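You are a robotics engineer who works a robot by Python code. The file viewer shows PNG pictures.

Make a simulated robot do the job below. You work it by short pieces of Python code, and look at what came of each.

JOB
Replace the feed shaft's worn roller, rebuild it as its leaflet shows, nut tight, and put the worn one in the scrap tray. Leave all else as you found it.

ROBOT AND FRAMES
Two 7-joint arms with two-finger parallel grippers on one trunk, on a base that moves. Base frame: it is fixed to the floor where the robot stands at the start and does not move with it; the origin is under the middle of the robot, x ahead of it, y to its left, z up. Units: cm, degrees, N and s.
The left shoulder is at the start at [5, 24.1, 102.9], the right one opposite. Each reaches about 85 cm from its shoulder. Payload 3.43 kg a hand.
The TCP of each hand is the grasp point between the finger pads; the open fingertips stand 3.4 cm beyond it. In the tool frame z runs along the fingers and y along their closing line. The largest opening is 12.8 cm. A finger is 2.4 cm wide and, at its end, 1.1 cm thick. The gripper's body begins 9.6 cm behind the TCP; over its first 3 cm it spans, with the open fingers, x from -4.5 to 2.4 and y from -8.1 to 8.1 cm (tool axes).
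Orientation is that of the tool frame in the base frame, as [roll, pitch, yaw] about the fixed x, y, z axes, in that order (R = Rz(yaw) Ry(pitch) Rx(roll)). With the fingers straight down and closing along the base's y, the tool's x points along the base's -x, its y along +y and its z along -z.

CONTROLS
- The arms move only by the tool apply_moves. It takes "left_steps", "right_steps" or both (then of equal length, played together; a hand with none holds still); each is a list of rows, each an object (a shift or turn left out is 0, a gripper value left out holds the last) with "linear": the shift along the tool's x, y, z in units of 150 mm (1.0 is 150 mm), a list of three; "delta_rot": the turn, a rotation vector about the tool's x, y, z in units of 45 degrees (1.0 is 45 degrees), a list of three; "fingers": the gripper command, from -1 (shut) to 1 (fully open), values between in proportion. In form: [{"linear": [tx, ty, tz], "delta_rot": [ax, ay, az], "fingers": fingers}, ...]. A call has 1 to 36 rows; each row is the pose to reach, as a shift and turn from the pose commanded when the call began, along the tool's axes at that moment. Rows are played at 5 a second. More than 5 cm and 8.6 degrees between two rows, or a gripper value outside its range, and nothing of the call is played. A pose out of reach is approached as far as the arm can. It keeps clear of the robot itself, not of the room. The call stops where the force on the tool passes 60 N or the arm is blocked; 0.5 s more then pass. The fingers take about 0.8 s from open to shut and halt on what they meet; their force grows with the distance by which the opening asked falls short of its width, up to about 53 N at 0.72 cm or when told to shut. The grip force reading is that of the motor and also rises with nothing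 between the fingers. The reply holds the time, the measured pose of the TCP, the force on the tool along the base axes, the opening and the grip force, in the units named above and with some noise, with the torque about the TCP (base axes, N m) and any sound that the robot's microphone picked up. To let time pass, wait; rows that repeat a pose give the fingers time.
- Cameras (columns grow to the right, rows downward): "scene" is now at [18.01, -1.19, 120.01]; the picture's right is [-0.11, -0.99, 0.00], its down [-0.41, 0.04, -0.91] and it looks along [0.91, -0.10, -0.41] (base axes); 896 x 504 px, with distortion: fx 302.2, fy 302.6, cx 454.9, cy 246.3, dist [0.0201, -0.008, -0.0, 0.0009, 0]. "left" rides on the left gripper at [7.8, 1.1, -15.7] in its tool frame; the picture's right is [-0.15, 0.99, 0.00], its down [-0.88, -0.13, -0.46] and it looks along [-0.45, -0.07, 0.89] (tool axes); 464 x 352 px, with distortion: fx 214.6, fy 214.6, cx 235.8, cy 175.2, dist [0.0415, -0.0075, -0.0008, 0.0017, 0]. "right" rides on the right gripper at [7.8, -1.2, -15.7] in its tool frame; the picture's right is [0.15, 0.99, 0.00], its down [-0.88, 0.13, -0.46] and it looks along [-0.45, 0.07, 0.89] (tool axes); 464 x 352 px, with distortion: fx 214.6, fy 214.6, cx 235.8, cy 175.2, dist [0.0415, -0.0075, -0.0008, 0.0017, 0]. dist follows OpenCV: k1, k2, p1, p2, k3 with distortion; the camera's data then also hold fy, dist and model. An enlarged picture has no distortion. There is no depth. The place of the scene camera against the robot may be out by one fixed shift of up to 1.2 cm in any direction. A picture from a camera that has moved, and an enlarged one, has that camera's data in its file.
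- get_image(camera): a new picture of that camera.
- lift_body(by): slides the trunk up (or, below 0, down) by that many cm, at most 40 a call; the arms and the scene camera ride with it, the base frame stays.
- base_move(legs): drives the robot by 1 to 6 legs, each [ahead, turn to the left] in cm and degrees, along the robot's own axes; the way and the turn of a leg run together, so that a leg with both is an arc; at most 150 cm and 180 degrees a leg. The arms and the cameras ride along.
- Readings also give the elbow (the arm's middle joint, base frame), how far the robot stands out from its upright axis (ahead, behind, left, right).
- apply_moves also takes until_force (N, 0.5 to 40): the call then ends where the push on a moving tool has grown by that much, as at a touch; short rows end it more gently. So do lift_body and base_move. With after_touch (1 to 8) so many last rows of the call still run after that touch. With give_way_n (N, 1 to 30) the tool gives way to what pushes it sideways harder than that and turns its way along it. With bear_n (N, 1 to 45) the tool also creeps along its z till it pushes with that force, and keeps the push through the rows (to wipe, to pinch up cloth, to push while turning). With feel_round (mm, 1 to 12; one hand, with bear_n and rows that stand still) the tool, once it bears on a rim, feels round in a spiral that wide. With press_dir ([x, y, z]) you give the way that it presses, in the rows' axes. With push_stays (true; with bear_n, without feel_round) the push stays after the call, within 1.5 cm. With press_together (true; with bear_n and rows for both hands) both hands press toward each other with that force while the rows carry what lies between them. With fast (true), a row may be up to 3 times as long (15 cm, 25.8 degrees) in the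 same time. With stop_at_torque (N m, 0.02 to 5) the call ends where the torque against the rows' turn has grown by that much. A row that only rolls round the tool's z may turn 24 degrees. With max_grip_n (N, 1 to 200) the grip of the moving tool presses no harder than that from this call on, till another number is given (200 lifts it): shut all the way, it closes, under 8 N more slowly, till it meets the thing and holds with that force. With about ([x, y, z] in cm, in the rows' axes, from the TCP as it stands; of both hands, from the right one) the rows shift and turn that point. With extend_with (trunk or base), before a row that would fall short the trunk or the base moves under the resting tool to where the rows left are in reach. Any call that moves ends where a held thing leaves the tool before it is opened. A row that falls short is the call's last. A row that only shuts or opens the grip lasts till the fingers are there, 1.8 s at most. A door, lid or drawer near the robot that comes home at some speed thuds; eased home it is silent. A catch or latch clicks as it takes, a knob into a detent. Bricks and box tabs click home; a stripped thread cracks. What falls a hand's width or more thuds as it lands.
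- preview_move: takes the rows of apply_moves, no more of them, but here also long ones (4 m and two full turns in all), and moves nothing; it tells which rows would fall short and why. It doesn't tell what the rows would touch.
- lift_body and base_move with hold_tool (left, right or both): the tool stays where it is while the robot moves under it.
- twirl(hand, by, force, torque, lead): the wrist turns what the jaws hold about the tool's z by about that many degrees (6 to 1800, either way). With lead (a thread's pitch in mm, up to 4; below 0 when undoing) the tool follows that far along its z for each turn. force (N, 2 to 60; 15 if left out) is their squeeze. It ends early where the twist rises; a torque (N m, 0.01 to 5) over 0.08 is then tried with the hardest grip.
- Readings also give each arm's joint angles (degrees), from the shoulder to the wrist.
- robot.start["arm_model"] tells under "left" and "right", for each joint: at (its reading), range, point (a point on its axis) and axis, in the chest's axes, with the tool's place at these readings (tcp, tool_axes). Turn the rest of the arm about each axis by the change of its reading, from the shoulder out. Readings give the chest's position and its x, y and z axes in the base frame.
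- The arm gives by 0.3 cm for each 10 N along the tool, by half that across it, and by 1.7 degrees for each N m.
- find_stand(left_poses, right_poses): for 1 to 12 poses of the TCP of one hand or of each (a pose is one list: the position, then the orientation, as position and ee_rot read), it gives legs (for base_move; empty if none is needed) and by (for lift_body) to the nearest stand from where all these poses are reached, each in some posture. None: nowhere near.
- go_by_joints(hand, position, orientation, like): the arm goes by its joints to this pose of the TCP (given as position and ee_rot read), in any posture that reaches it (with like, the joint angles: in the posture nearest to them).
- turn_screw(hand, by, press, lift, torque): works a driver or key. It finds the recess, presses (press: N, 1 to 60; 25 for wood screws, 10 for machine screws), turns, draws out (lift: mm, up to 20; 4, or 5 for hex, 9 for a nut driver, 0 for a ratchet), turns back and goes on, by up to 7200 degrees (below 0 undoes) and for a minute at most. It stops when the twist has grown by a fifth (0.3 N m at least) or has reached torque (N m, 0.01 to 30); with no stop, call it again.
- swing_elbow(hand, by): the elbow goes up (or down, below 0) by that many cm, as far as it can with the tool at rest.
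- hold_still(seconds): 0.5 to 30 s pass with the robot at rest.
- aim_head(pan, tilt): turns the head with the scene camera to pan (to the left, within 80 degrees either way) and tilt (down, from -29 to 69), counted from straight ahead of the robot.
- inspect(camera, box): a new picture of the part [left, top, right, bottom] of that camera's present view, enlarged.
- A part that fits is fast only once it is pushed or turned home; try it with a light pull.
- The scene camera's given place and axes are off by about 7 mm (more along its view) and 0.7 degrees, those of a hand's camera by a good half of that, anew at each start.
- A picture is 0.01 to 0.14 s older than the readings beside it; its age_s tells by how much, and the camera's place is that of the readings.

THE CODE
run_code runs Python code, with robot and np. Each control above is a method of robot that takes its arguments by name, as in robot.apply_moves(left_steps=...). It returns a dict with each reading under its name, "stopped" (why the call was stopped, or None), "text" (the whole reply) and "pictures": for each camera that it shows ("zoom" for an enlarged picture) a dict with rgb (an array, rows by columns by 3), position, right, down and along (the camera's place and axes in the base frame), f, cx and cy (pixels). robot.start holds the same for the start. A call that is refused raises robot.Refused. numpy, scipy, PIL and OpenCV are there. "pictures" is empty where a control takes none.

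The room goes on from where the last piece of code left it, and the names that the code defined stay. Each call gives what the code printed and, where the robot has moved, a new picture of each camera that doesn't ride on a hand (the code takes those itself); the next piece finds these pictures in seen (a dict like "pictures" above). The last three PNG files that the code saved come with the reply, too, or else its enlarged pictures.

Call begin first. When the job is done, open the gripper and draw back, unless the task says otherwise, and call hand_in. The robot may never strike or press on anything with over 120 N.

Request:
begin()

```text
The code runs in /workdir/runs/start0.
clock: 0.0
left_position: [36.94, 5.45, 113.8]
left_ee_rot: [-179.9, 0.0, -179.9]
left_ft_force: [1.4, 0.3, -0.4]
left_torque: [-0.02, -0.03, 0.02]
left_width: 12.78
left_grasp_force: 0.2
left_joint angles: [132.0, 15.2, -82.0, 76.0, -51.9, 115.2, -107.3]
left_elbow: [27.6, 30.3, 123.33]
right_position: [25.66, -16.35, 115.1]
right_ee_rot: [-180.0, 0.0, 180.0]
right_ft_force: [-0.2, -0.1, -0.2]
right_torque: [0.02, 0.01, 0.0]
right_width: 12.79
right_grasp_force: 0.0
right_joint angles: [-8.4, 146.0, 61.3, 100.6, -24.1, 104.9, -122.2]
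right_elbow: [9.86, -40.07, 128.91]
trunk travel left (down, up): [-20.0, 20.1]
robot x, y, heading: [0.11, 0.33, 0.1]
stands out: [41.4, 28.0, 36.9, 47.1]
chest position: [0.06, 0.01, 102.89]
chest axes: [[1.0, 0.0, 0.0], [0.0, 1.0, 0.0], [0.0, 0.0, 1.0]]
head pan, tilt: [-6.2, 24.2]
at 0 s; pictures: scene
```

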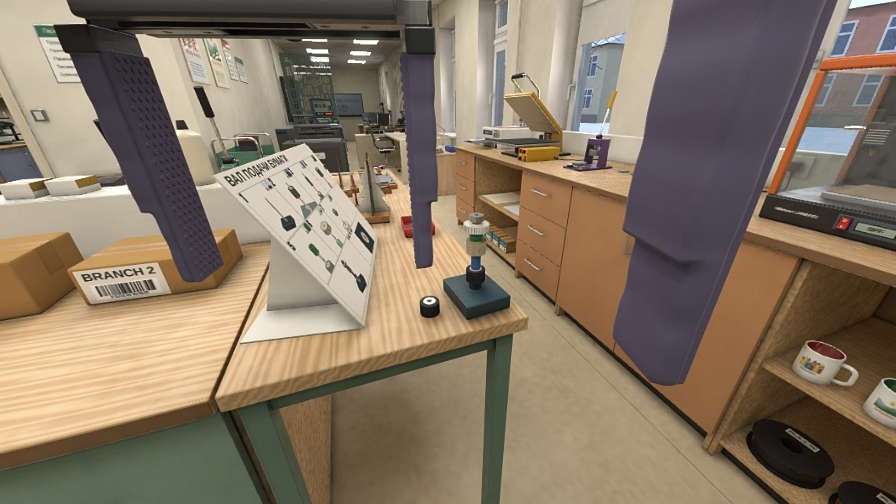

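```python
import numpy as np, cv2, json
from PIL import Image
print(robot.start.keys())
print(robot.start['arm_model'])
def save(p,name):
    Image.fromarray(p['rgb']).save(name)
r=robot.inspect(camera='scene',box=[400,190,540,330]); print(r['text']); save(r['pictures']['zoom'],'a.png')
r=robot.inspect(camera='scene',box=[200,130,400,350]); save(r['pictures']['zoom'],'b.png')
r=robot.get_image(camera='left'); save(r['pictures']['left'],'c.png')
print({k:v for k,v in r['pictures']['left'].items() if k!='rgb'})
```

```text
dict_keys(['stopped', 'text', 'clock', 'left_position', 'left_ee_rot', 'left_ft_force', 'left_torque', 'left_width', 'left_grasp_force', 'left_joint angles', 'left_elbow', 'right_position', 'right_ee_rot', 'right_ft_force', 'right_torque', 'right_width', 'right_grasp_force', 'right_joint angles', 'right_elbow', 'trunk travel left (down, up)', 'robot x, y, heading', 'stands out', 'chest position', 'chest axes', 'head pan, tilt', 'pictures', 'arm_model'])
{'left': {'at': [131.98, 15.22, -81.96, 75.97, -51.87, 115.16, -107.31], 'range': [[-66.0, 170.0], [-23.0, 147.0], [-147.0, 147.0], [2.0, 144.0], [-164.0, 164.0], [-115.0, 115.0], [-172.0, 172.0]], 'point': [[5.0, 17.67, 0.0], [5.0, 24.11, 0.0], [11.67, 26.56, 6.0], [27.43, 30.34, 20.57], [31.37, 23.03, 25.77], [36.89, 5.42, 34.47], [36.9, 5.41, 28.97]], 'axis': [[0.0, -1.0, 0.0], [-0.6689, 0.0, 0.7433], [-0.7172, -0.2626, -0.6455], [0.6897, -0.135, -0.7114], [-0.2706, 0.8633, -0.4261], [0.9542, 0.2992, 0.0003], [-0.0005, 0.0009, 1.0]], 'slides': [False, False, False, False, False, False, False], 'tcp': [36.91, 5.4, 10.87], 'tool_axes': [[-1.0, -0.0017, -0.0005], [-0.0017, 1.0, -0.0009], [0.0005, -0.0009, -1.0]]}, 'right': {'at': [-8.44, 145.99, 61.31, 100.6, -24.05, 104.89, -122.22], 'range': [[-66.0, 170.0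], [-23.0, 147.0], [-147.0, 147.0], [2.0, 144.0], [-164.0, 164.0], [-115.0, 115.0], [-172.0, 172.0]], 'point': [[5.0, -17.68, 0.0], [5.0, -24.12, 0.0], [6.13, -29.32, 7.63], [9.87, -40.0, 26.25], [15.25, -32.98, 30.48], [25.76, -16.3, 35.72], [25.76, -16.3, 30.22]], 'axis': [[0.0, -1.0, 0.0], [-0.9892, 0.0, 0.1468], [0.1217, -0.5593, 0.82], [-0.8283, 0.3979, 0.3943], [0.5151, 0.8177, 0.257], [-0.8462, 0.5329, 0.0004], [-0.0003, 0.0003, -1.0]], 'slides': [False, False, False, False, False, False, False], 'tcp': [25.75, -16.29, 12.12], 'tool_axes': [[-1.0, -0.0003, 0.0003], [-0.0003, 1.0, 0.0003], [-0.0003, 0.0003, -1.0]]}}
3.62 times; it has an f, cx and cy of its own
{'position': array([ 29.23,   6.42, 129.39]), 'right': array([ 1.451e-01,  9.895e-01, -4.000e-04]), 'down': array([ 0.8811, -0.129 ,  0.4549]), 'along': array([ 0.4501, -0.0664, -0.8905]), 'f': 214.6, 'cx': 235.8, 'cy': 175.2, 'fy': 214.6, 'dist': array([ 0.0415, -0.0075, -0.0008,  0.0017,  0.    ]), 'model': 'radial', 'age_s': 0.109}
at 0 s; pictures: a.png, b.png, c.png
```

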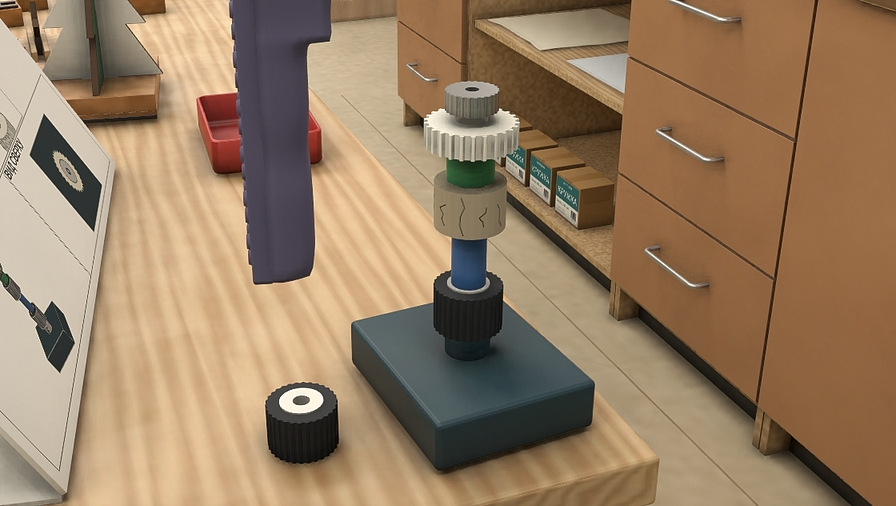

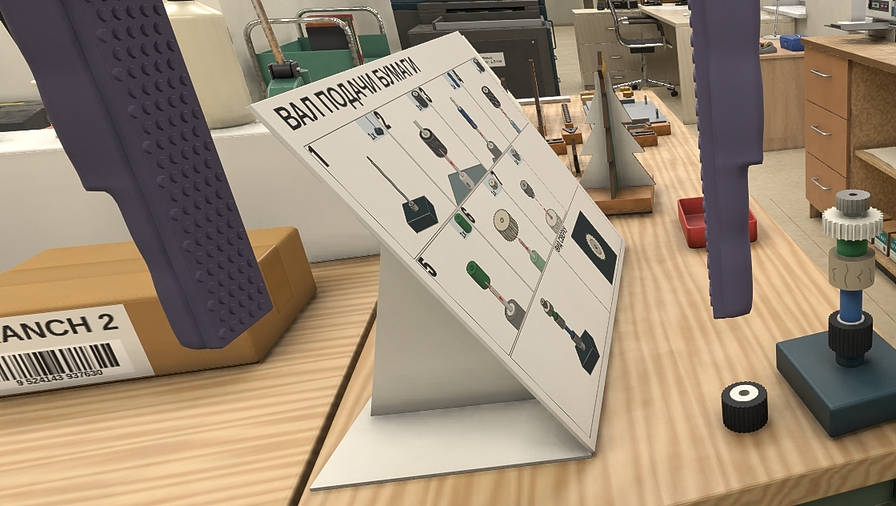

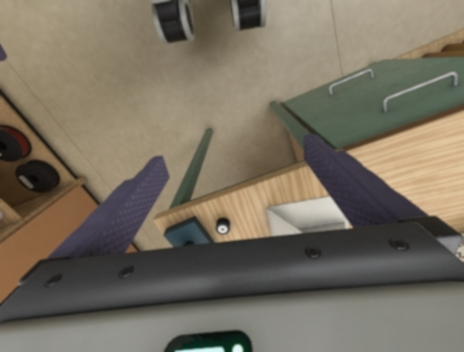

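```python
from scipy.spatial.transform import Rotation as Rot
def ray(p,u,v):
    if 'dist' in p and p.get('dist') is not None and np.any(p['dist']):
        K=np.array([[p['f'],0,p['cx']],[0,p.get('fy',p['f']),p['cy']],[0,0,1]])
        x,y=cv2.undistortPoints(np.array([[[u,v]]],float),K,np.array(p['dist'],float))[0,0]
    else:
        x,y=(u-p['cx'])/p['f'],(v-p['cy'])/p.get('fy',p['f'])
    d=np.array(p['along'])+x*np.array(p['right'])+y*np.array(p['down'])
    return np.array(p['position'],float),d/np.linalg.norm(d)
def onz(p,u,v,z):
    o,d=ray(p,u,v); return o+d*(z-o[2])/d[2]
def tri(*rays):
    A=np.zeros((3,3));b=np.zeros(3)
    for o,d in rays:
        M=np.eye(3)-np.outer(d,d);A+=M;b+=M@o
    x=np.linalg.solve(A,b)
    return x,[round(float(np.linalg.norm(np.cross(x-o,d))),2) for o,d in rays]
def proj(p,X):
    X=np.array(X,float)-p['position']
    c=np.array([X@p['right'],X@p['down'],X@p['along']])
    K=np.array([[p['f'],0,p['cx']],[0,p.get('fy',p['f']),p['cy']],[0,0,1]])
    d=np.array(p['dist'],float) if p.get('dist') is not None else np.zeros(5)
    return cv2.projectPoints(c.reshape(1,3),np.zeros(3),np.zeros(3),K,d)[0][0,0]
np.set_printoptions(precision=2,suppress=True,linewidth=160)
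S0=robot.start['pictures']['scene']; L0=r['pictures']['left']
print(tri(ray(S0,429,301),ray(L0,223,228)))
print(tri(ray(S0,527,318),ray(L0,156,216)))
ims=[]
for pan,tilt in [(-55,35),(50,35),(-10,55)]:
    robot.aim_head(pan=pan,tilt=tilt)
    p=robot.get_image(camera='scene')['pictures']['scene']; ims.append(p)
for i,p in enumerate(ims): save(p,f'h{i}.png')
```

```text
(array([62.86, -1.53, 89.51]), [0.1, 0.1])
(array([ 58.74, -17.76,  87.42]), [0.29, 0.29])
at 5 s; pictures: scene, h0.png, h1.png, h2.png
```

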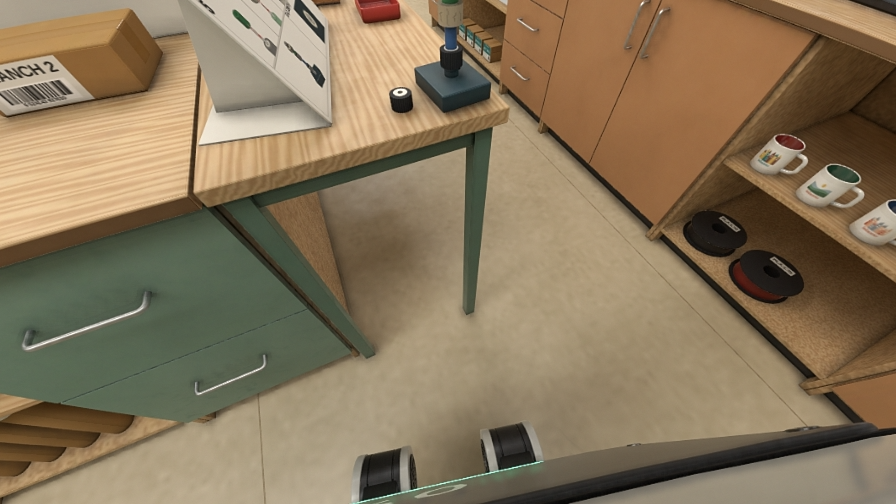

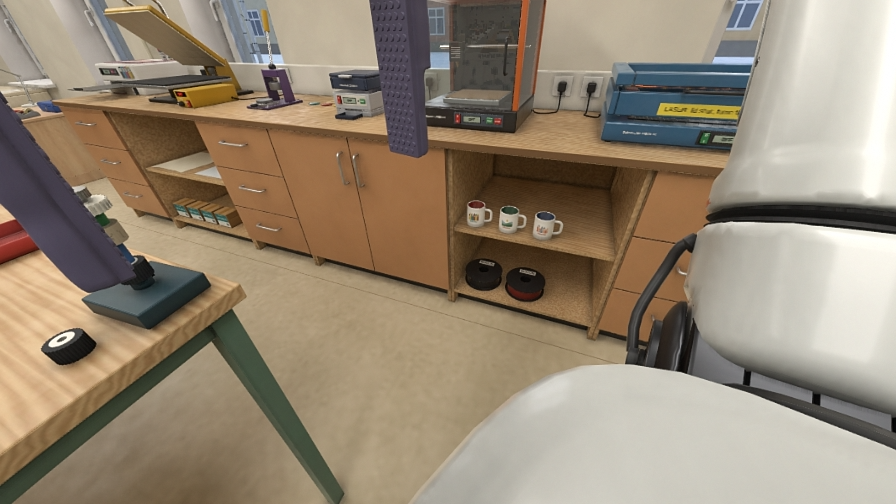

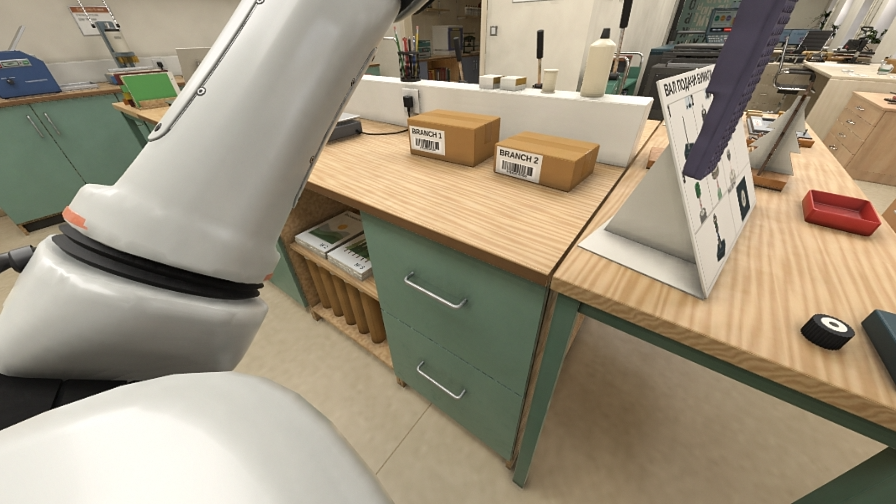

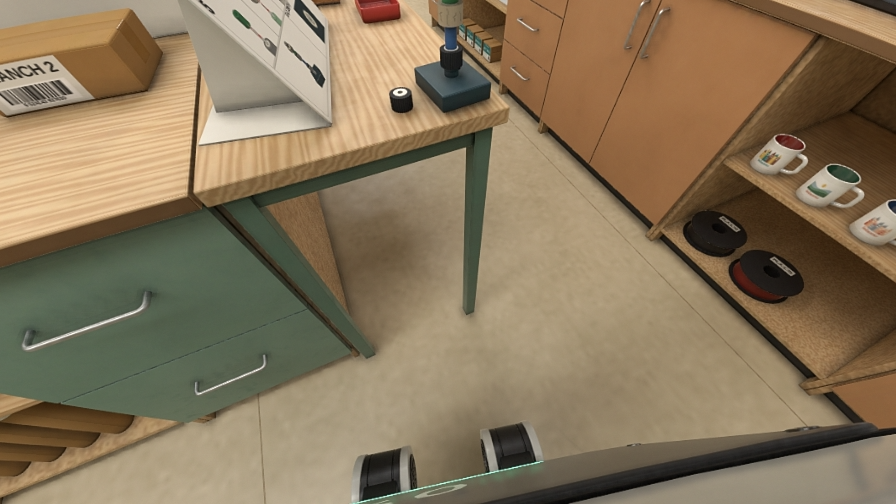

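```python
H0,H1,H2=ims
print('roller',tri(ray(S0,429,301),ray(L0,223,228),ray(H0,63,339),ray(H1,834,326),ray(H2,400,92)))
print('corner',tri(ray(S0,527,318),ray(L0,156,216),ray(H0,242,287),ray(H2,508,109)))
print('leaflet near bottom',tri(ray(S0,364,327),ray(H1,705,298),ray(H2,331,125)))
print('leaflet near top',tri(ray(S0,214,177),ray(H1,657,78)))
Z=86.5
for n,(u,v) in dict(corner=(527,318),corner2=(217,398),edge=(440,214),tray=(418,236),base1=(469,320),base2=(509,307),base3=(444,292),leaf1=(364,327),leaf2=(376,250),leaf3=(241,342)).items(): print(n,onz(S0,u,v,Z))
for n,(p,u,v) in dict(c1=(H0,318,264),c2=(H0,452,301),c3=(H0,592,339),c0=(H0,180,228),leg=(H2,468,314),leg2=(H2,370,356),cab=(H2,210,420)).items(): print(n,onz(p,u,v,0))
print(onz(H1,835,226,Z))
```

```text
roller (array([62.  , -1.46, 90.19]), [0.12, 0.27, 0.39, 0.48, 0.31])
corner (array([ 59.  , -17.94,  87.1 ]), [0.31, 0.29, 0.41, 0.34])
leaflet near bottom (array([57.6 ,  9.14, 88.99]), [0.22, 0.35, 0.39])
leaflet near top (array([ 57.02,  23.39, 113.23]), [0.52, 0.52])
corner [ 60.12 -18.56  86.5 ]
corner2 [48.66 26.   86.5 ]
edge [120.66  -6.94  86.5 ]
tray [100.74   0.76  86.5 ]
base1 [60.64 -8.28 86.5 ]
base2 [ 63.65 -16.28  86.5 ]
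base3 [70.04 -4.58 86.5 ]
leaf1 [60.71  9.72 86.5 ]
leaf2 [92.12 11.72 86.5 ]
leaf3 [59.18 28.41 86.5 ]
c1 [169.26 -81.81   0.  ]
c2 [  81.62 -103.77    0.  ]
c3 [  13.2  -121.59    0.  ]
c0 [290.08 -49.65   0.  ]
leg [ 61.06 -14.84   0.  ]
leg2 [51.38 23.98  0.  ]
cab [40.01 75.83  0.  ]
[104.89  -0.52  86.5 ]
at 5 s; pictures: none, as the robot has not moved
```

```python
robot.aim_head(pan=14,tilt=22)
p=robot.get_image(camera='scene')['pictures']['scene']
print(proj(p,[57,23.4,113.2]),proj(p,[58,9.1,89]),proj(p,[90,12,88]))
save(p,'a.png')
```

```text
[380.06 179.43] [476.83 332.13] [487.51 257.84]
at 7 s; pictures: scene, a.png
```

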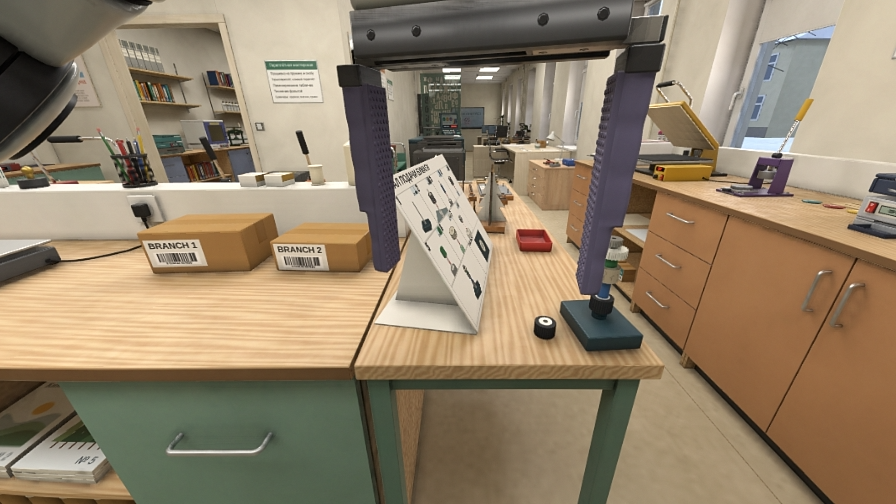

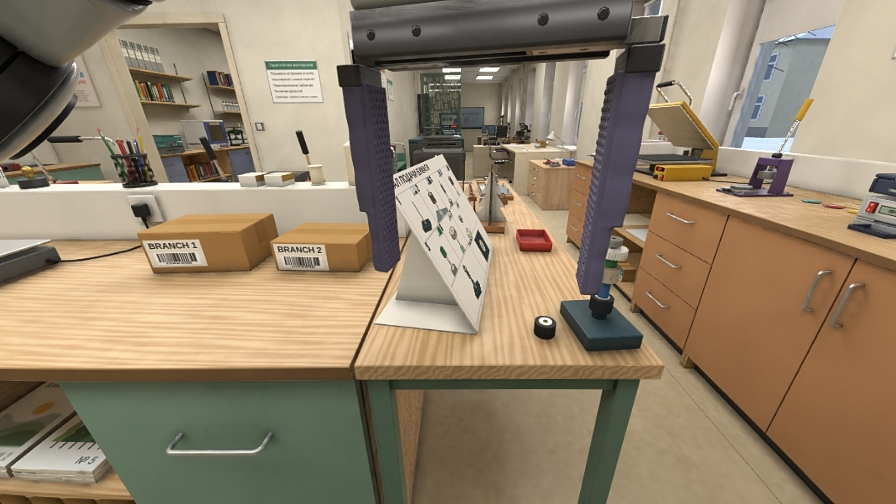

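```python
ST={}
def upd(r):
    for k,v in r.items():
        if k not in('pictures','text'): ST[k]=v
    return r
upd(robot.hold_still(seconds=0.5))
def pose(h):
    return np.array(ST[h+'_position'],float),Rot.from_euler('xyz',ST[h+'_ee_rot'],degrees=True)
def Rzx(z,x):
    z=np.array(z,float);z/=np.linalg.norm(z);x=np.array(x,float);x=x-z*(x@z);x/=np.linalg.norm(x)
    return Rot.from_matrix(np.c_[x,np.cross(z,x),z])
def Rdown(a):
    # fingers down, tool x (camera side) pointing to azimuth a
    return Rzx([0,0,-1],[np.cos(np.radians(a)),np.sin(np.radians(a)),0])
def eul(R): return [float(v) for v in R.as_euler('xyz',degrees=True)]
def rows_to(h,P,R=None,step=3.0,astep=7.0,fingers=None,n=None,p0=None):
    p,R0=pose(h) if p0 is None else p0
    P=np.array(P,float)
    d=R0.inv().apply(P-p); rv=np.zeros(3) if R is None else (R0.inv()*R).as_rotvec(degrees=True)
    if n is None: n=int(max(1,np.ceil(np.linalg.norm(d)/step),np.ceil(np.linalg.norm(rv)/astep)))
    rows=[]
    for i in range(1,n+1):
        w=dict(linear=[float(v) for v in d*i/n/15],delta_rot=[float(v) for v in rv*i/n/45])
        if fingers is not None: w['fingers']=float(fingers)
        rows.append(w)
    return rows
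def brief(h):
    print(h,'t',ST['clock'],'p',ST[h+'_position'],'r',ST[h+'_ee_rot'],'F',ST[h+'_ft_force'],'T',ST[h+'_torque'],'w',ST[h+'_width'],'g',ST[h+'_grasp_force'],'stop',ST['stopped'])
def extra(r):
    keys=('clock','left_','right_','trunk','robot x','stands out','chest','head pan')
    for l in r['text'].split('\n'):
        if not l.startswith(keys) and l.strip(): print('  >>',l)
def move(h,P,R=None,step=3.0,astep=7.0,fingers=None,q=False,**kw):
    rows=rows_to(h,P,R,step,astep,fingers)
    if len(rows)>36:
        rows=rows[:36]; r=upd(robot.apply_moves(**{h+'_steps':rows},**kw))
        if r['stopped']: brief(h); extra(r); return r
        return move(h,P,R,step,astep,fingers,q,**kw)
    r=upd(robot.apply_moves(**{h+'_steps':rows},**kw))
    if not q or r['stopped']: brief(h)
    extra(r)
    return r
def prev(h,P,R=None):
    r=robot.preview_move(**{h+'_steps':rows_to(h,P,R,4.5,8)}); print(r['text'])
def cam(c,name=None):
    p=robot.get_image(camera=c)['pictures'][c]
    if name: save(p,name)
    return p
def zoom(c,box,name=None):
    p=robot.inspect(camera=c,box=[int(round(b)) for b in box])['pictures']['zoom']
    if name: save(p,name)
    return p
for x in ([0,0,1],[0,0,-1]):
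    R=Rzx([0.35,0.8,-0.48],x)
    print(x,eul(R)); prev('right',[56,-8,116],R)
R=Rzx([0.35,0.6,-0.72],[-0.3,-1,0]); prev('right',[56,-12,113],R)
```

```text
[0, 0, 1] [180.0, -61.20265101384252, 66.37062226934317]
every row is in reach
[0, 0, -1] [-180.0, 61.20265101384252, -113.62937773065683]
right hand would fall short: row 9, 10, 11 (row 9: joint 1, 7 at its end (1 is at the shoulder); short by 0.7 cm and 2.0 degrees; another posture of the arm reaches the last pose; with extend_with the robot looks for a place from which the rows are in reach)
right hand would fall short: row 9, 10, 11, 12 (row 9: joint 1, 7 at its end (1 is at the shoulder); short by 1.3 cm and 4.0 degrees; another posture of the arm reaches the last pose; with extend_with the robot looks for a place from which the rows are in reach)
at 7 s; pictures: scene
```

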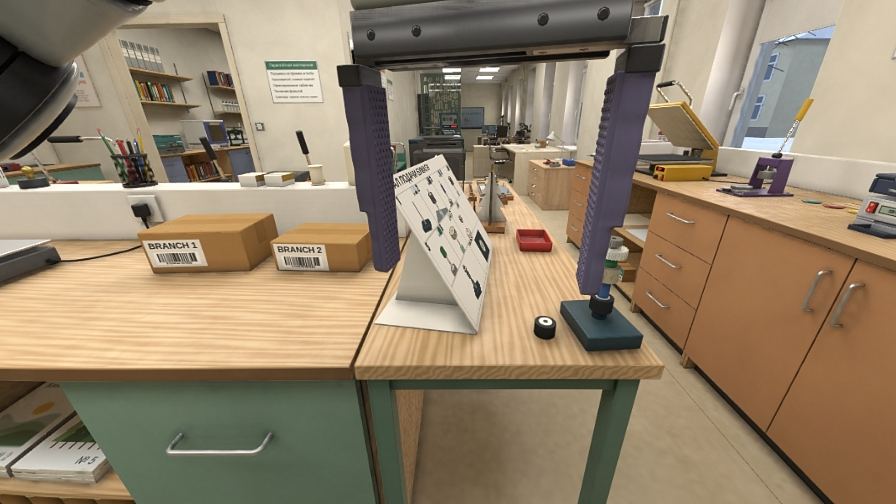

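```python
prev('left',[34,30,114])
move('left',[34,30,114])
R=Rzx([0.35,0.8,-0.48],[0,0,1])
move('right',[58,-6,117],R)
p=cam('right','a.png')
```

```text
every row is in reach
left t 9.6 p [34.06, 30.05, 113.82] r [-179.7, -0.1, -179.9] F [0.0, -0.3, 0.1] T [0.03, -0.02, 0.02] w 12.78 g 0.1 stop None
  >> left joints allow a turn about the tool's z of: [30.0, -310.0]
right t 13.6 p [58.28, -5.76, 117.09] r [179.7, -61.4, 66.4] F [-0.7, 1.0, 0.5] T [-0.01, -0.01, -0.01] w 12.79 g 0.1 stop None
  >> right joints allow a turn about the tool's z of: [210.0, -140.0]
at 14 s; pictures: scene, a.png
```

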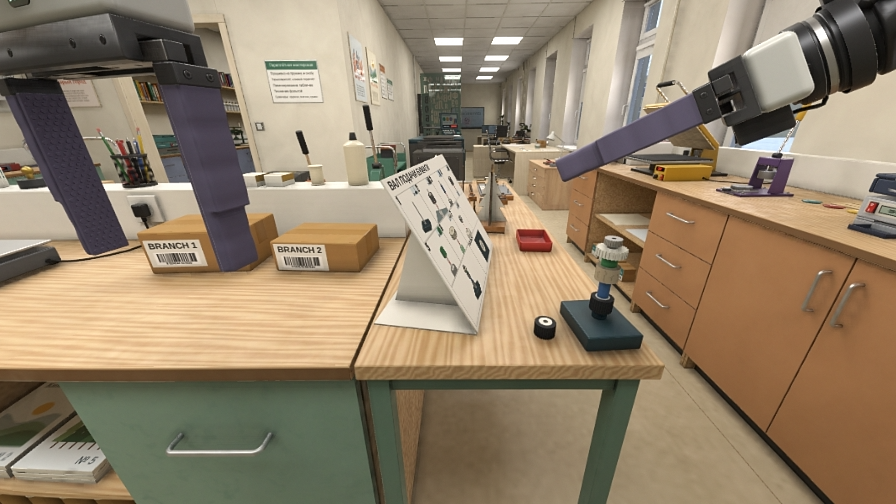

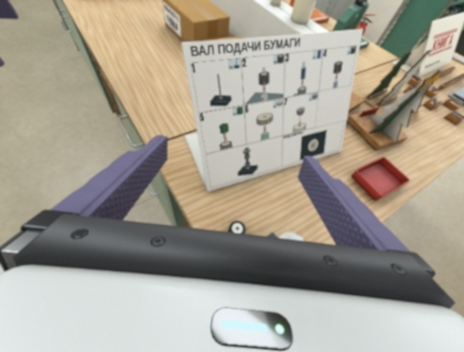

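```python
R1=p
z1=zoom('right',[180,25,370,195],'a.png')
z2=zoom('right',[190,50,280,150],'b.png')
z3=zoom('right',[270,45,360,145],'c.png')
print(z1['rgb'].shape)
```

```text
(354, 464, 3)
at 14 s; pictures: a.png, b.png, c.png
```

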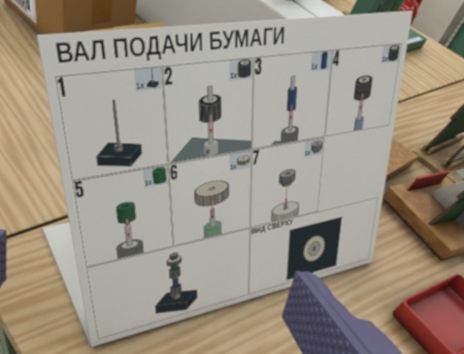

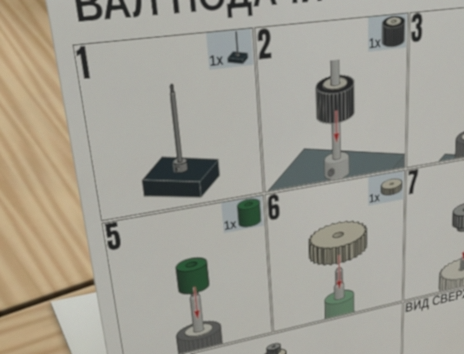

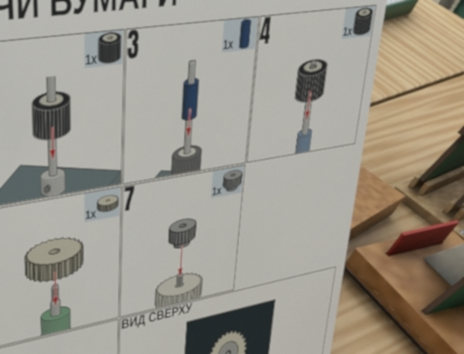

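```python
R=Rzx([0.1,0.85,-0.5],[0,0,1])
prev('right',[69,3,113],R)
print(R1['position'])
print(tri(ray(R1,181,42),ray(S0,214,177)),tri(ray(R1,362,30),ray(S0,304,144)),tri(ray(R1,209,190),ray(S0,364,327)),tri(ray(R1,337,152),ray(S0,376,250)))
print('roller',tri(ray(R1,237,228),ray(S0,429,301),ray(H2,400,92)))
print('tray',tri(ray(R1,382,176),ray(S0,418,226),ray(H1,841,209)))
```

```text
right hand would fall short: row 1, 2, 3, 4 (row 1: joint 2 at its end (1 is at the shoulder); short by 2.1 cm and 3.0 degrees; no clear posture reaches the last pose from here; it does with the base 10.0 cm ahead and 0.0 to the left; it does with the tool turned by [20.0, -13.0, -18.0] degrees about the base axes; with extend_with the robot looks for a place from which the rows are in reach)
[ 53.   -14.54 131.42]
(array([ 59.76,  24.93, 112.22]), [0.01, 0.01]) (array([101.91,  27.84, 111.95]), [0.25, 0.25]) (array([61.13,  9.87, 86.21]), [0.06, 0.06]) (array([106.23,  14.8 ,  80.69]), [0.83, 0.83])
roller (array([63.79, -1.43, 88.99]), [0.29, 0.14, 0.37])
tray (array([105.01,   0.51,  89.07]), [0.19, 0.98, 0.81])
at 14 s; pictures: scene
```

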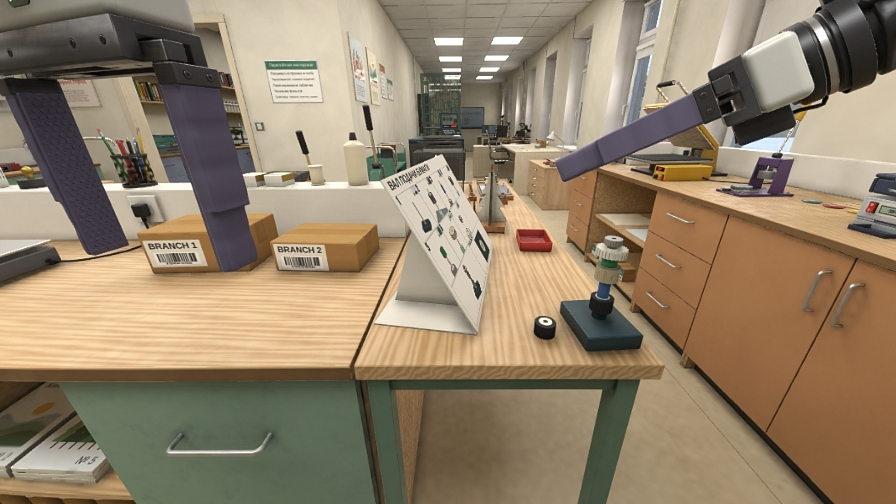

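```python
from scipy.optimize import least_squares
AM=robot.start['arm_model']
def fk(h,q,pts=False):
    m=AM[h]; R=np.eye(3); t=np.zeros(3); P=[]
    for i in range(7):
        a=np.array(m['axis'][i]);a=a/np.linalg.norm(a); c=np.array(m['point'][i])
        P.append(R@c+t)
        Ri=Rot.from_rotvec(a*np.radians(q[i]-m['at'][i])).as_matrix()
        t=R@(c-Ri@c)+t; R=R@Ri
    p=R@np.array(m['tcp'])+t; Rt=R@np.array(m['tool_axes']).T
    return (p,Rt,np.array(P)) if pts else (p,Rt)
for h in('left','right'):
    p,Rt=fk(h,ST[h+'_joint angles']); print(p+ST['chest position'],ST[h+'_position'],eul(Rot.from_matrix(Rt)),ST[h+'_joint angles'],ST[h+'_elbow'])
def ik(h,P,R,n=25,seed=0):
    # P,R in chest frame; returns postures far from the joint ends
    rg=np.array(AM[h]['range']); mid=rg.mean(1); half=(rg[:,1]-rg[:,0])/2
    rs=np.random.RandomState(seed); out=[]
    def f(q,w):
        p,Rt=fk(h,q)
        return np.r_[p-P,Rot.from_matrix(Rt@R.as_matrix().T).as_rotvec(degrees=True)*0.5,w*((q-mid)/half)**3]
    for i in range(n):
        s=least_squares(f,mid+half*rs.uniform(-.8,.8,7),bounds=(rg[:,0],rg[:,1]),args=(0.3,),max_nfev=60)
        if np.linalg.norm(s.fun[:6])<0.3 and not any(np.abs(s.x-o[1]).max()<10 for o in out):
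            out.append((np.min(half-np.abs(s.x-mid)),s.x,fk(h,s.x,True)[2][3]))
    out.sort(key=lambda o:-o[0]); return out
print(ST['stands out'])
print('wheels',onz(H2,385,450,8),onz(H2,510,426,8))
print('printer',tri(ray(S0,760,217),ray(H0,424,125)))
print('handle',tri(ray(S0,533,190),ray(H0,220,142)))
print('counter edge',onz(H0,450,143,88),onz(H0,200,113,88),onz(H0,700,166,88))
```

```text
[ 34.18  30.01 113.92] [34.03, 30.0, 113.83] [-179.93219497637585, 0.03221585291917452, -179.95391894526745] [161.2, 48.3, -120.8, 91.1, -45.0, 115.4, -139.5] [12.81, 46.28, 123.35]
[ 58.23  -5.88 117.09] [58.28, -5.76, 117.09] [179.84148062623532, -61.29861164707749, 66.30052362772987] [-44.8, 146.7, 62.6, 72.6, -17.9, 50.9, -42.7] [24.64, -39.55, 121.46]
[66.5, 28.0, 53.4, 46.9]
wheels [21.22 18.22  8.  ] [ 20.7  -19.32   8.  ]
printer (array([ 118.35, -131.64,   80.93]), [0.54, 0.54])
handle (array([174.  , -60.28,  80.02]), [0.77, 0.77])
counter edge [ 73.95 -92.67  88.  ] [194.3  -63.93  88.  ] [   4.66 -113.84   88.  ]
at 14 s; pictures: none, as the robot has not moved
```

```python
import time
for H in (103,113,121):
  for P in ([48,-5,103],[52,-30,90]):
    for az in (0,-90):
        o=ik('right',np.array(P)-[0,0,H],Rdown(az),n=8)
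        print(H,P,az,[(round(a),np.round(q).astype(int).tolist(),np.round(e).astype(int).tolist()) for a,q,e in o[:2]])
```

```text
103 [48, -5, 103] 0 [(13, [122, 12, -96, 69, 119, -102, -122], [31, -29, 16])]
103 [48, -5, 103] -90 [(20, [131, 10, -111, 69, -49, 95, 143], [29, -28, 20]), (14, [123, 12, -98, 69, 121, -101, -33], [31, -29, 17])]
103 [52, -30, 90] 0 [(21, [113, 46, -105, 82, -75, 94, 34], [26, -45, 8]), (19, [109, 47, -99, 82, 102, -96, -145], [26, -45, 7])]
103 [52, -30, 90] -90 [(22, [113, 46, -107, 82, -74, 93, 124], [26, -45, 9]), (8, [-53, 139, 50, 82, 119, -82, -60], [25, -43, 14])]
113 [48, -5, 103] 0 [(22, [112, 17, -97, 81, 111, -93, -116], [33, -31, 11])]
113 [48, -5, 103] -90 [(23, [122, 14, -111, 81, -57, 84, 149], [31, -30, 16])]
113 [52, -30, 90] 0 [(29, [98, 49, -100, 86, -85, 86, 36], [27, -46, 3]), (27, [94, 49, -95, 86, 93, -88, -143], [27, -46, 1])]
113 [52, -30, 90] -90 [(29, [98, 49, -101, 86, -84, 86, 126], [27, -46, 3]), (27, [95, 49, -96, 86, 93, -88, -53], [27, -46, 2])]
121 [48, -5, 103] 0 [(28, [103, 18, -98, 86, 103, -87, -113], [34, -32, 6])]
121 [48, -5, 103] -90 [(28, [104, 18, -98, 86, 103, -87, -23], [34, -32, 7]), (18, [112, 16, -110, 86, -67, 79, 154], [33, -31, 11])]
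121 [52, -30, 90] 0 [(35, [85, 48, -96, 84, -92, 80, 36], [27, -46, -2]), (28, [83, 48, -92, 84, 86, -82, -144], [27, -46, -3])]
121 [52, -30, 90] -90 [(35, [85, 48, -96, 84, -93, 80, 126], [27, -46, -2]), (31, [79, 48, -86, 84, 83, -84, -54], [27, -46, -4])]
at 14 s; pictures: none, as the robot has not moved
```

```python
r=upd(robot.lift_body(by=13)); print(ST['chest position'],ST['trunk travel left (down, up)']); brief('right')
move('right',[42,-18,128],Rzx([0.3,0.3,-0.9],[1,1,0]))
H=ST['chest position'][2]
for h,P,az in (('right',[38,-16,8],-45),('left',[38,16,8],45)):
    o=ik(h,np.array(P),Rdown(az),n=12)
    print(h,[(round(a),np.round(q).astype(int).tolist(),np.round(e).astype(int).tolist()) for a,q,e in o[:4]])
print(ST['left_joint angles'],ST['right_joint angles'])
```

```text
[0.05, 0.04, 115.9] [-33.0, 7.1]
right t 15.7 p [58.24, -5.95, 129.9] r [179.6, -61.4, 66.5] F [0.2, -0.6, -0.2] T [-0.01, 0.0, 0.02] w 12.79 g 0.0 stop None
right t 17.5 p [41.99, -17.91, 128.01] r [-179.7, -25.3, 44.9] F [0.9, -0.2, -0.3] T [0.02, 0.01, -0.02] w 12.79 g 0.2 stop None
  >> right joints allow a turn about the tool's z of: [180.0, -180.0]
right [(8, [143, 32, -104, 89, -45, 107, 102], [22, -39, 22]), (5, [139, 33, -97, 89, 132, -110, -75], [23, -39, 20]), (0, [-39, 147, 80, 89, -47, 109, 104], [22, -39, 21]), (0, [-39, 147, 80, 89, 133, -109, -76], [22, -39, 21])]
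left [(8, [143, 32, -104, 89, -45, 107, 102], [22, 39, 22]), (5, [139, 33, -97, 89, 132, -110, -75], [23, 39, 20]), (0, [-39, 147, 79, 89, -47, 108, 104], [22, 39, 21]), (0, [-39, 147, 80, 89, 133, -108, -76], [22, 39, 21])]
[161.8, 48.1, -121.7, 91.1, -44.7, 115.1, -139.9] [-16.1, 139.3, 52.8, 93.1, -37.2, 81.7, -3.1]
at 17 s; pictures: scene
```

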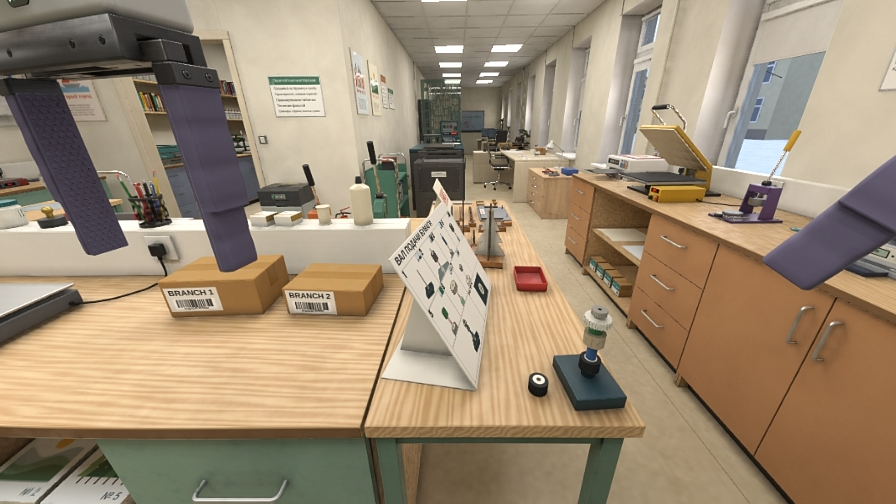

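```python
S2=seen['scene']
print('nut top',tri(ray(S2,599,311),ray(S0,476,215)))
for h,P,az in (('right',[34,-20,2],-45),('left',[34,20,2],45)):
    o=ik(h,np.array(P),Rdown(az),n=12)
    print(h,[(round(a),np.round(q).astype(int).tolist(),np.round(e).astype(int).tolist()) for a,q,e in o[:4]])
    try:
        r=upd(robot.go_by_joints(hand=h,position=[P[0],P[1],P[2]+116],orientation=eul(Rdown(az)),like=[float(v) for v in o[0][1]])); brief(h); extra(r); print(ST[h+'_joint angles'])
    except robot.Refused as e: print('refused',e)
print(ST['stands out'])
```

```text
nut top (array([ 66.04, -10.13, 103.99]), [0.18, 0.18])
right [(11, [140, 46, -100, 108, -49, 104, 109], [20, -45, 17]), (11, [-28, 136, 64, 108, 136, -97, -78], [17, -44, 21]), (9, [136, 47, -95, 108, 129, -106, -69], [21, -45, 16]), (9, [-23, 138, 58, 108, -41, 94, 99], [16, -43, 22])]
refused it found no way there; nothing moved
left [(11, [140, 47, -100, 109, -49, 104, 109], [20, 45, 17]), (11, [-28, 136, 64, 108, 136, -97, -78], [17, 44, 21]), (9, [136, 47, -95, 108, 129, -106, -69], [21, 45, 16]), (9, [-23, 138, 58, 109, -41, 94, 99], [16, 43, 22])]
left t 22.6 p [34.07, 20.03, 118.1] r [-179.9, -0.2, 44.8] F [0.4, -0.2, 0.0] T [0.0, 0.0, 0.02] w 12.78 g 0.2 stop None
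[144.4, 45.5, -105.9, 108.2, -47.5, 101.7, 106.6]
[49.1, 28.0, 51.6, 50.5]
at 23 s; pictures: scene
```

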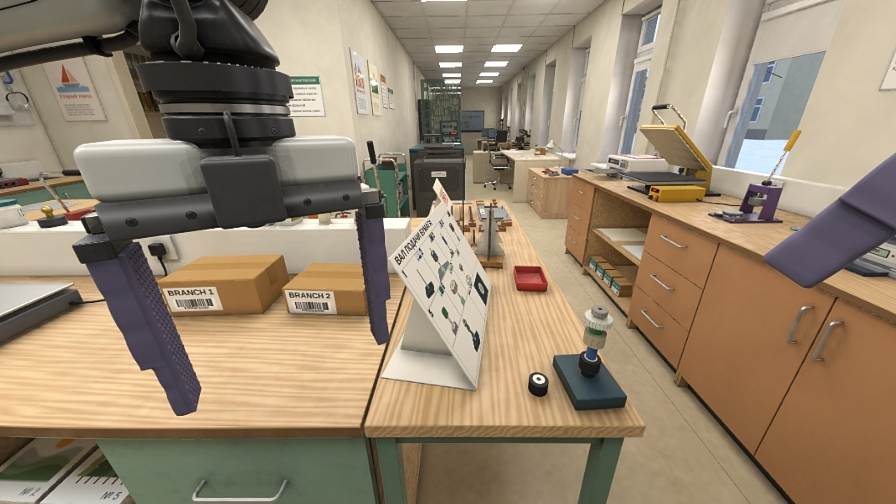

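```python
P=np.array([32,-50,-10.]);az=-20
o=ik('right',P,Rdown(az),n=14)
print([(round(a),np.round(q).astype(int).tolist(),np.round(e).astype(int).tolist()) for a,q,e in o[:6]])
move('right',[36,-38,118],Rdown(10))
prev('right',P+[0,0,116],Rdown(az))
move('right',P+[0,0,116],Rdown(az)); print(ST['right_joint angles'],ST['right_elbow'])
```

```text
[(26, [18, 121, -18, 106, -61, 85, 25], [2, -51, 15]), (21, [23, 113, -16, 106, 113, -93, -151], [2, -53, 11]), (13, [130, -10, 102, 106, 53, 77, -67], [29, -21, 19]), (12, [117, -11, 90, 106, -117, -88, 106], [32, -20, 14])]
right t 24.8 p [36.06, -38.3, 118.15] r [179.9, 0.3, 10.1] F [0.2, -0.1, 0.5] T [-0.02, 0.02, -0.01] w 12.79 g 0.0 stop None
  >> right joints allow a turn about the tool's z of: [170.0, -190.0]
every row is in reach
right t 26.4 p [31.94, -49.85, 105.72] r [-179.7, -0.4, -20.0] F [1.3, 0.0, -0.2] T [-0.01, -0.02, 0.03] w 12.79 g 0.1 stop None
  >> right joints allow a turn about the tool's z of: [160.0, -200.0]
[29.0, 108.8, -17.5, 107.2, -70.4, 96.5, 30.9] [2.13, -53.65, 125.22]
at 26 s; pictures: scene
```

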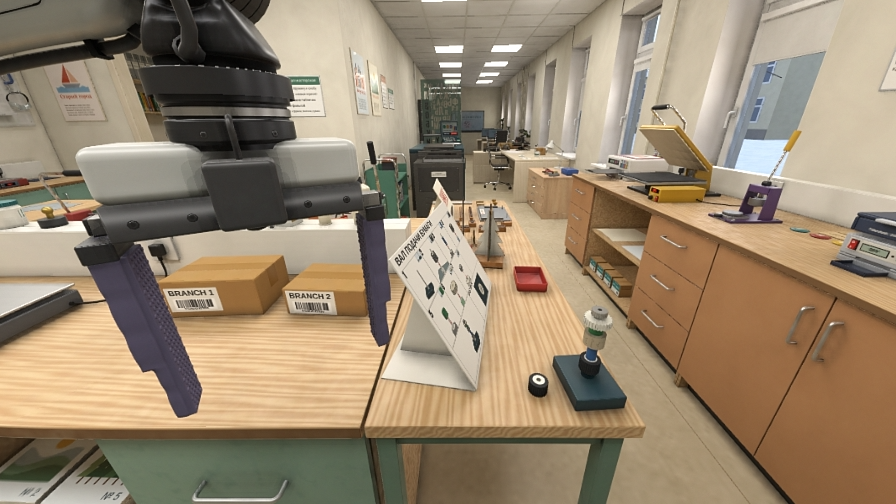

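```python
for P,az in (([38,-40,-14],-30),([34,-20,2],-45)):
    o=ik('right',np.array(P),Rdown(az),n=16)
    o=[x for x in o if x[1][0]>40 and x[1][4]<0 and x[1][2]<0]
    print([(round(a),np.round(q).astype(int).tolist(),np.round(e).astype(int).tolist()) for a,q,e in o[:4]])
    try:
        r=upd(robot.go_by_joints(hand='right',position=[P[0],P[1],P[2]+116],orientation=eul(Rdown(az)),like=[float(v) for v in o[0][1]])); brief('right'); extra(r); print(ST['right_joint angles'])
    except robot.Refused as e: print('refused',e)
print(ST['stands out'])
robot.aim_head(pan=-65,tilt=50)
```

```text
[(12, [109, 79, -93, 111, -81, 103, 63], [12, -54, 2])]
right t 29.7 p [38.02, -39.9, 101.91] r [179.9, -0.1, -30.0] F [-0.1, -0.1, 0.5] T [0.0, 0.02, -0.04] w 12.79 g 0.2 stop None
[104.0, 79.2, -88.4, 111.3, -81.9, 103.4, 63.1]
[(11, [140, 46, -100, 108, -49, 104, 109], [20, -45, 17])]
right t 31.4 p [34.0, -20.1, 118.02] r [179.8, -0.1, -44.9] F [-0.7, -0.2, -0.2] T [0.02, -0.01, 0.0] w 12.79 g 0.1 stop None
[136.8, 47.0, -97.3, 109.3, -50.6, 104.8, 110.4]
[42.6, 28.0, 51.7, 51.8]
at 33 s; pictures: scene
```

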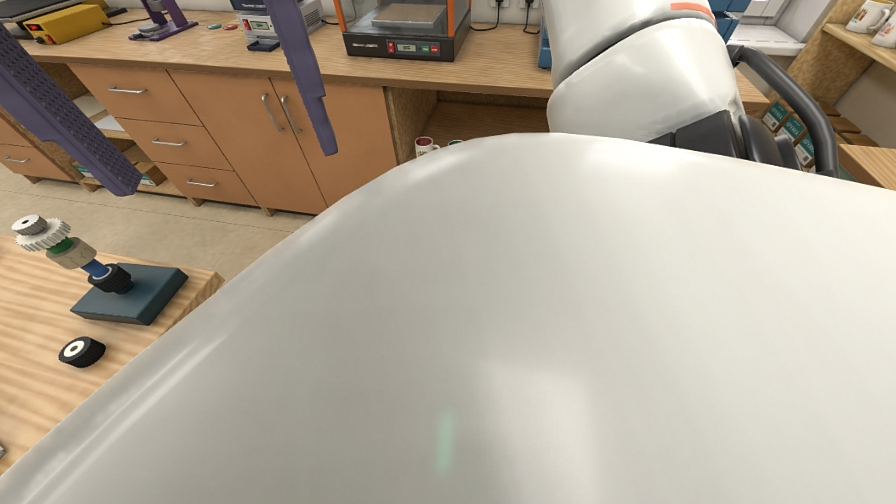

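```python
r=upd(robot.base_move(legs=[[0,-60]])); print(ST['robot x, y, heading'],ST['stopped']); extra(r)
upd(robot.aim_head(pan=0,tilt=48))
cam('right','a.png');cam('left','b.png')
```

```text
[0.16, -0.03, -60.1] None
at 38 s; pictures: scene, a.png, b.png
```

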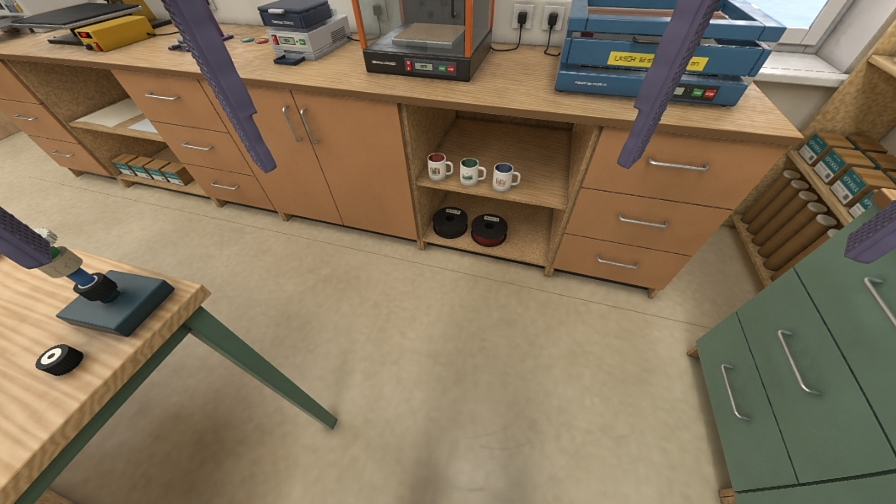

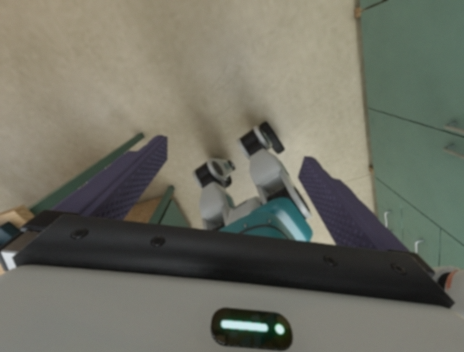

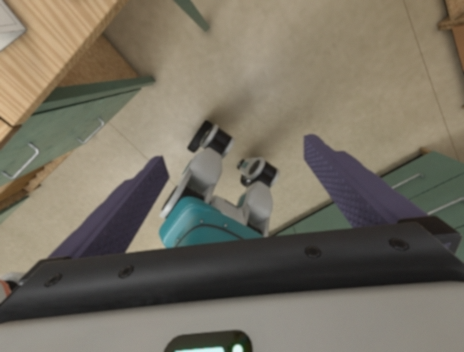

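```python
S3=seen['scene']
for n,(u,v) in dict(leg=(333,428),c0=(219,207),c1=(285,220),c2=(421,249),c3=(549,276),c4=(651,297),g1=(690,355),g2=(722,496)).items(): print(n,onz(S3,u,v,0))
print('counter top corner', tri(ray(S3,397,103),ray(H0,446,149)))
print('table corner', tri(ray(S3,203,285),ray(S2,644,428),ray(S0,527,318),ray(L0,156,216)))
for n,(u,v) in dict(a=(110,62),b=(400,97),c=(800,140)).items(): print(n,onz(S3,u,v,80))
print(onz(S2,644,428,86),onz(S2,366,429,86),onz(S2,511,211,86),onz(S2,560,292,86))
```

```text
leg [ 60.34 -13.58   0.  ]
c0 [215.97 -68.05   0.  ]
c1 [169.22 -81.04   0.  ]
c2 [  82.36 -103.52    0.  ]
c3 [  13.04 -121.68    0.  ]
c4 [ -34.67 -134.54    0.  ]
g1 [ -52.72 -111.26    0.  ]
g2 [-64.22 -63.6    0.  ]
counter top corner (array([ 79.76, -97.73,  83.87]), [0.3, 0.3])
table corner (array([ 59.32, -18.26,  87.06]), [0.11, 0.45, 0.06, 0.59])
a [232.8  -72.37  80.  ]
b [  88.73 -110.06   80.  ]
c [ -41.   -146.07   80.  ]
[ 60.61 -19.22  86.  ] [48.94 25.9  86.  ] [193.5   12.76  86.  ] [103.56  -8.74  86.  ]
at 38 s; pictures: none, as the robot has not moved
```

```python
r=upd(robot.base_move(legs=[[77,0]])); print(ST['robot x, y, heading'],ST['stopped']); extra(r)
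if not ST['stopped']:
    r=upd(robot.base_move(legs=[[0,74.4]])); print(ST['robot x, y, heading'],ST['stopped']); extra(r)
print(ST['stands out'])
```

```text
[38.53, -67.76, -60.5] None
[38.56, -67.68, 13.4] None
[42.7, 28.0, 51.7, 51.8]
at 46 s; pictures: scene
```

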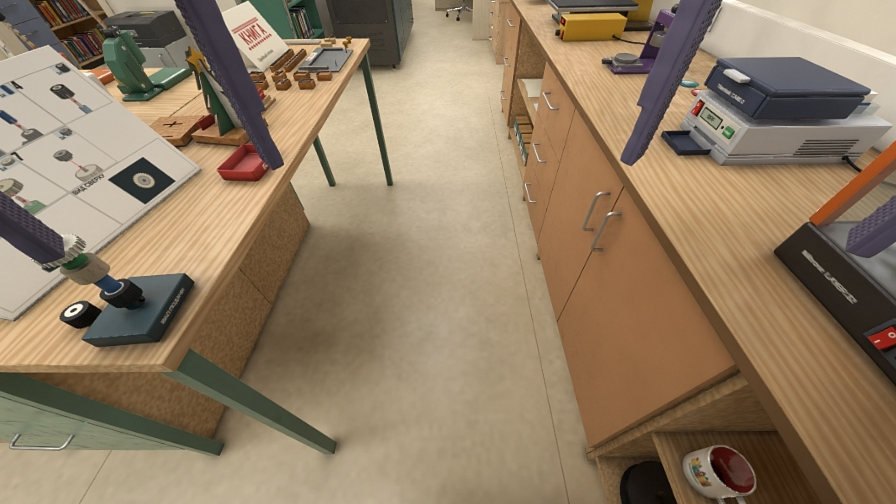

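```python
S4=seen['scene']
th=np.radians(14.3); U=np.array([np.cos(th),np.sin(th),0]); V=np.array([-np.sin(th),np.cos(th),0]); C=np.array([60,-18.6,0])
def uv(P): 
    d=np.array(P,float)-C; return np.array([d@U,d@V,d[2]])
x,e=tri(ray(S4,775,252),ray(S3,365,73)); print('printer corner',uv(x),e)
x,e=tri(ray(S4,622,186),ray(S3,293,89)); print('counter',uv(x),e)
print('robot',uv(ST['robot x, y, heading'][:2]+[0]),'elbow',uv(ST['right_elbow']))
print('edge',uv(onz(S4,670,230,83)),uv(onz(S4,850,490,83)), uv(onz(S4,590,450,0)),uv(onz(S4,333,452,0)))
```

```text
printer corner [  22.97 -104.88   84.05] [0.94, 0.94]
counter [ 44.92 -84.79  82.83] [0.25, 0.25]
robot [-32.9  -42.26   0.  ] elbow [-12.36 -87.64 132.68]
edge [ 29.48 -89.01  83.  ] [-14.31 -89.34  83.  ] [  2.   -90.55   0.  ] [2.32 0.92 0.  ]
at 46 s; pictures: none, as the robot has not moved
```

```python
r=upd(robot.base_move(legs=[[41,0]])); print(ST['robot x, y, heading'],ST['stopped']); extra(r)
if not ST['stopped']:
    r=upd(robot.base_move(legs=[[0,104.3-ST['robot x, y, heading'][2]]])); print(ST['robot x, y, heading'],ST['stopped']); extra(r)
print(uv(ST['robot x, y, heading'][:2]+[0]),ST['chest position'],ST['chest axes'])
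upd(robot.aim_head(pan=-5,tilt=40))
```

```text
[77.7, -58.19, 13.5] None
[77.4, -58.03, 103.9] None
[  7.12 -42.51   0.  ] [77.75, -58.13, 116.48] [[-0.2391, 0.971, 0.0], [-0.971, -0.2391, 0.0002], [0.0002, 0.0001, 1.0]]
at 54 s; pictures: scene
```

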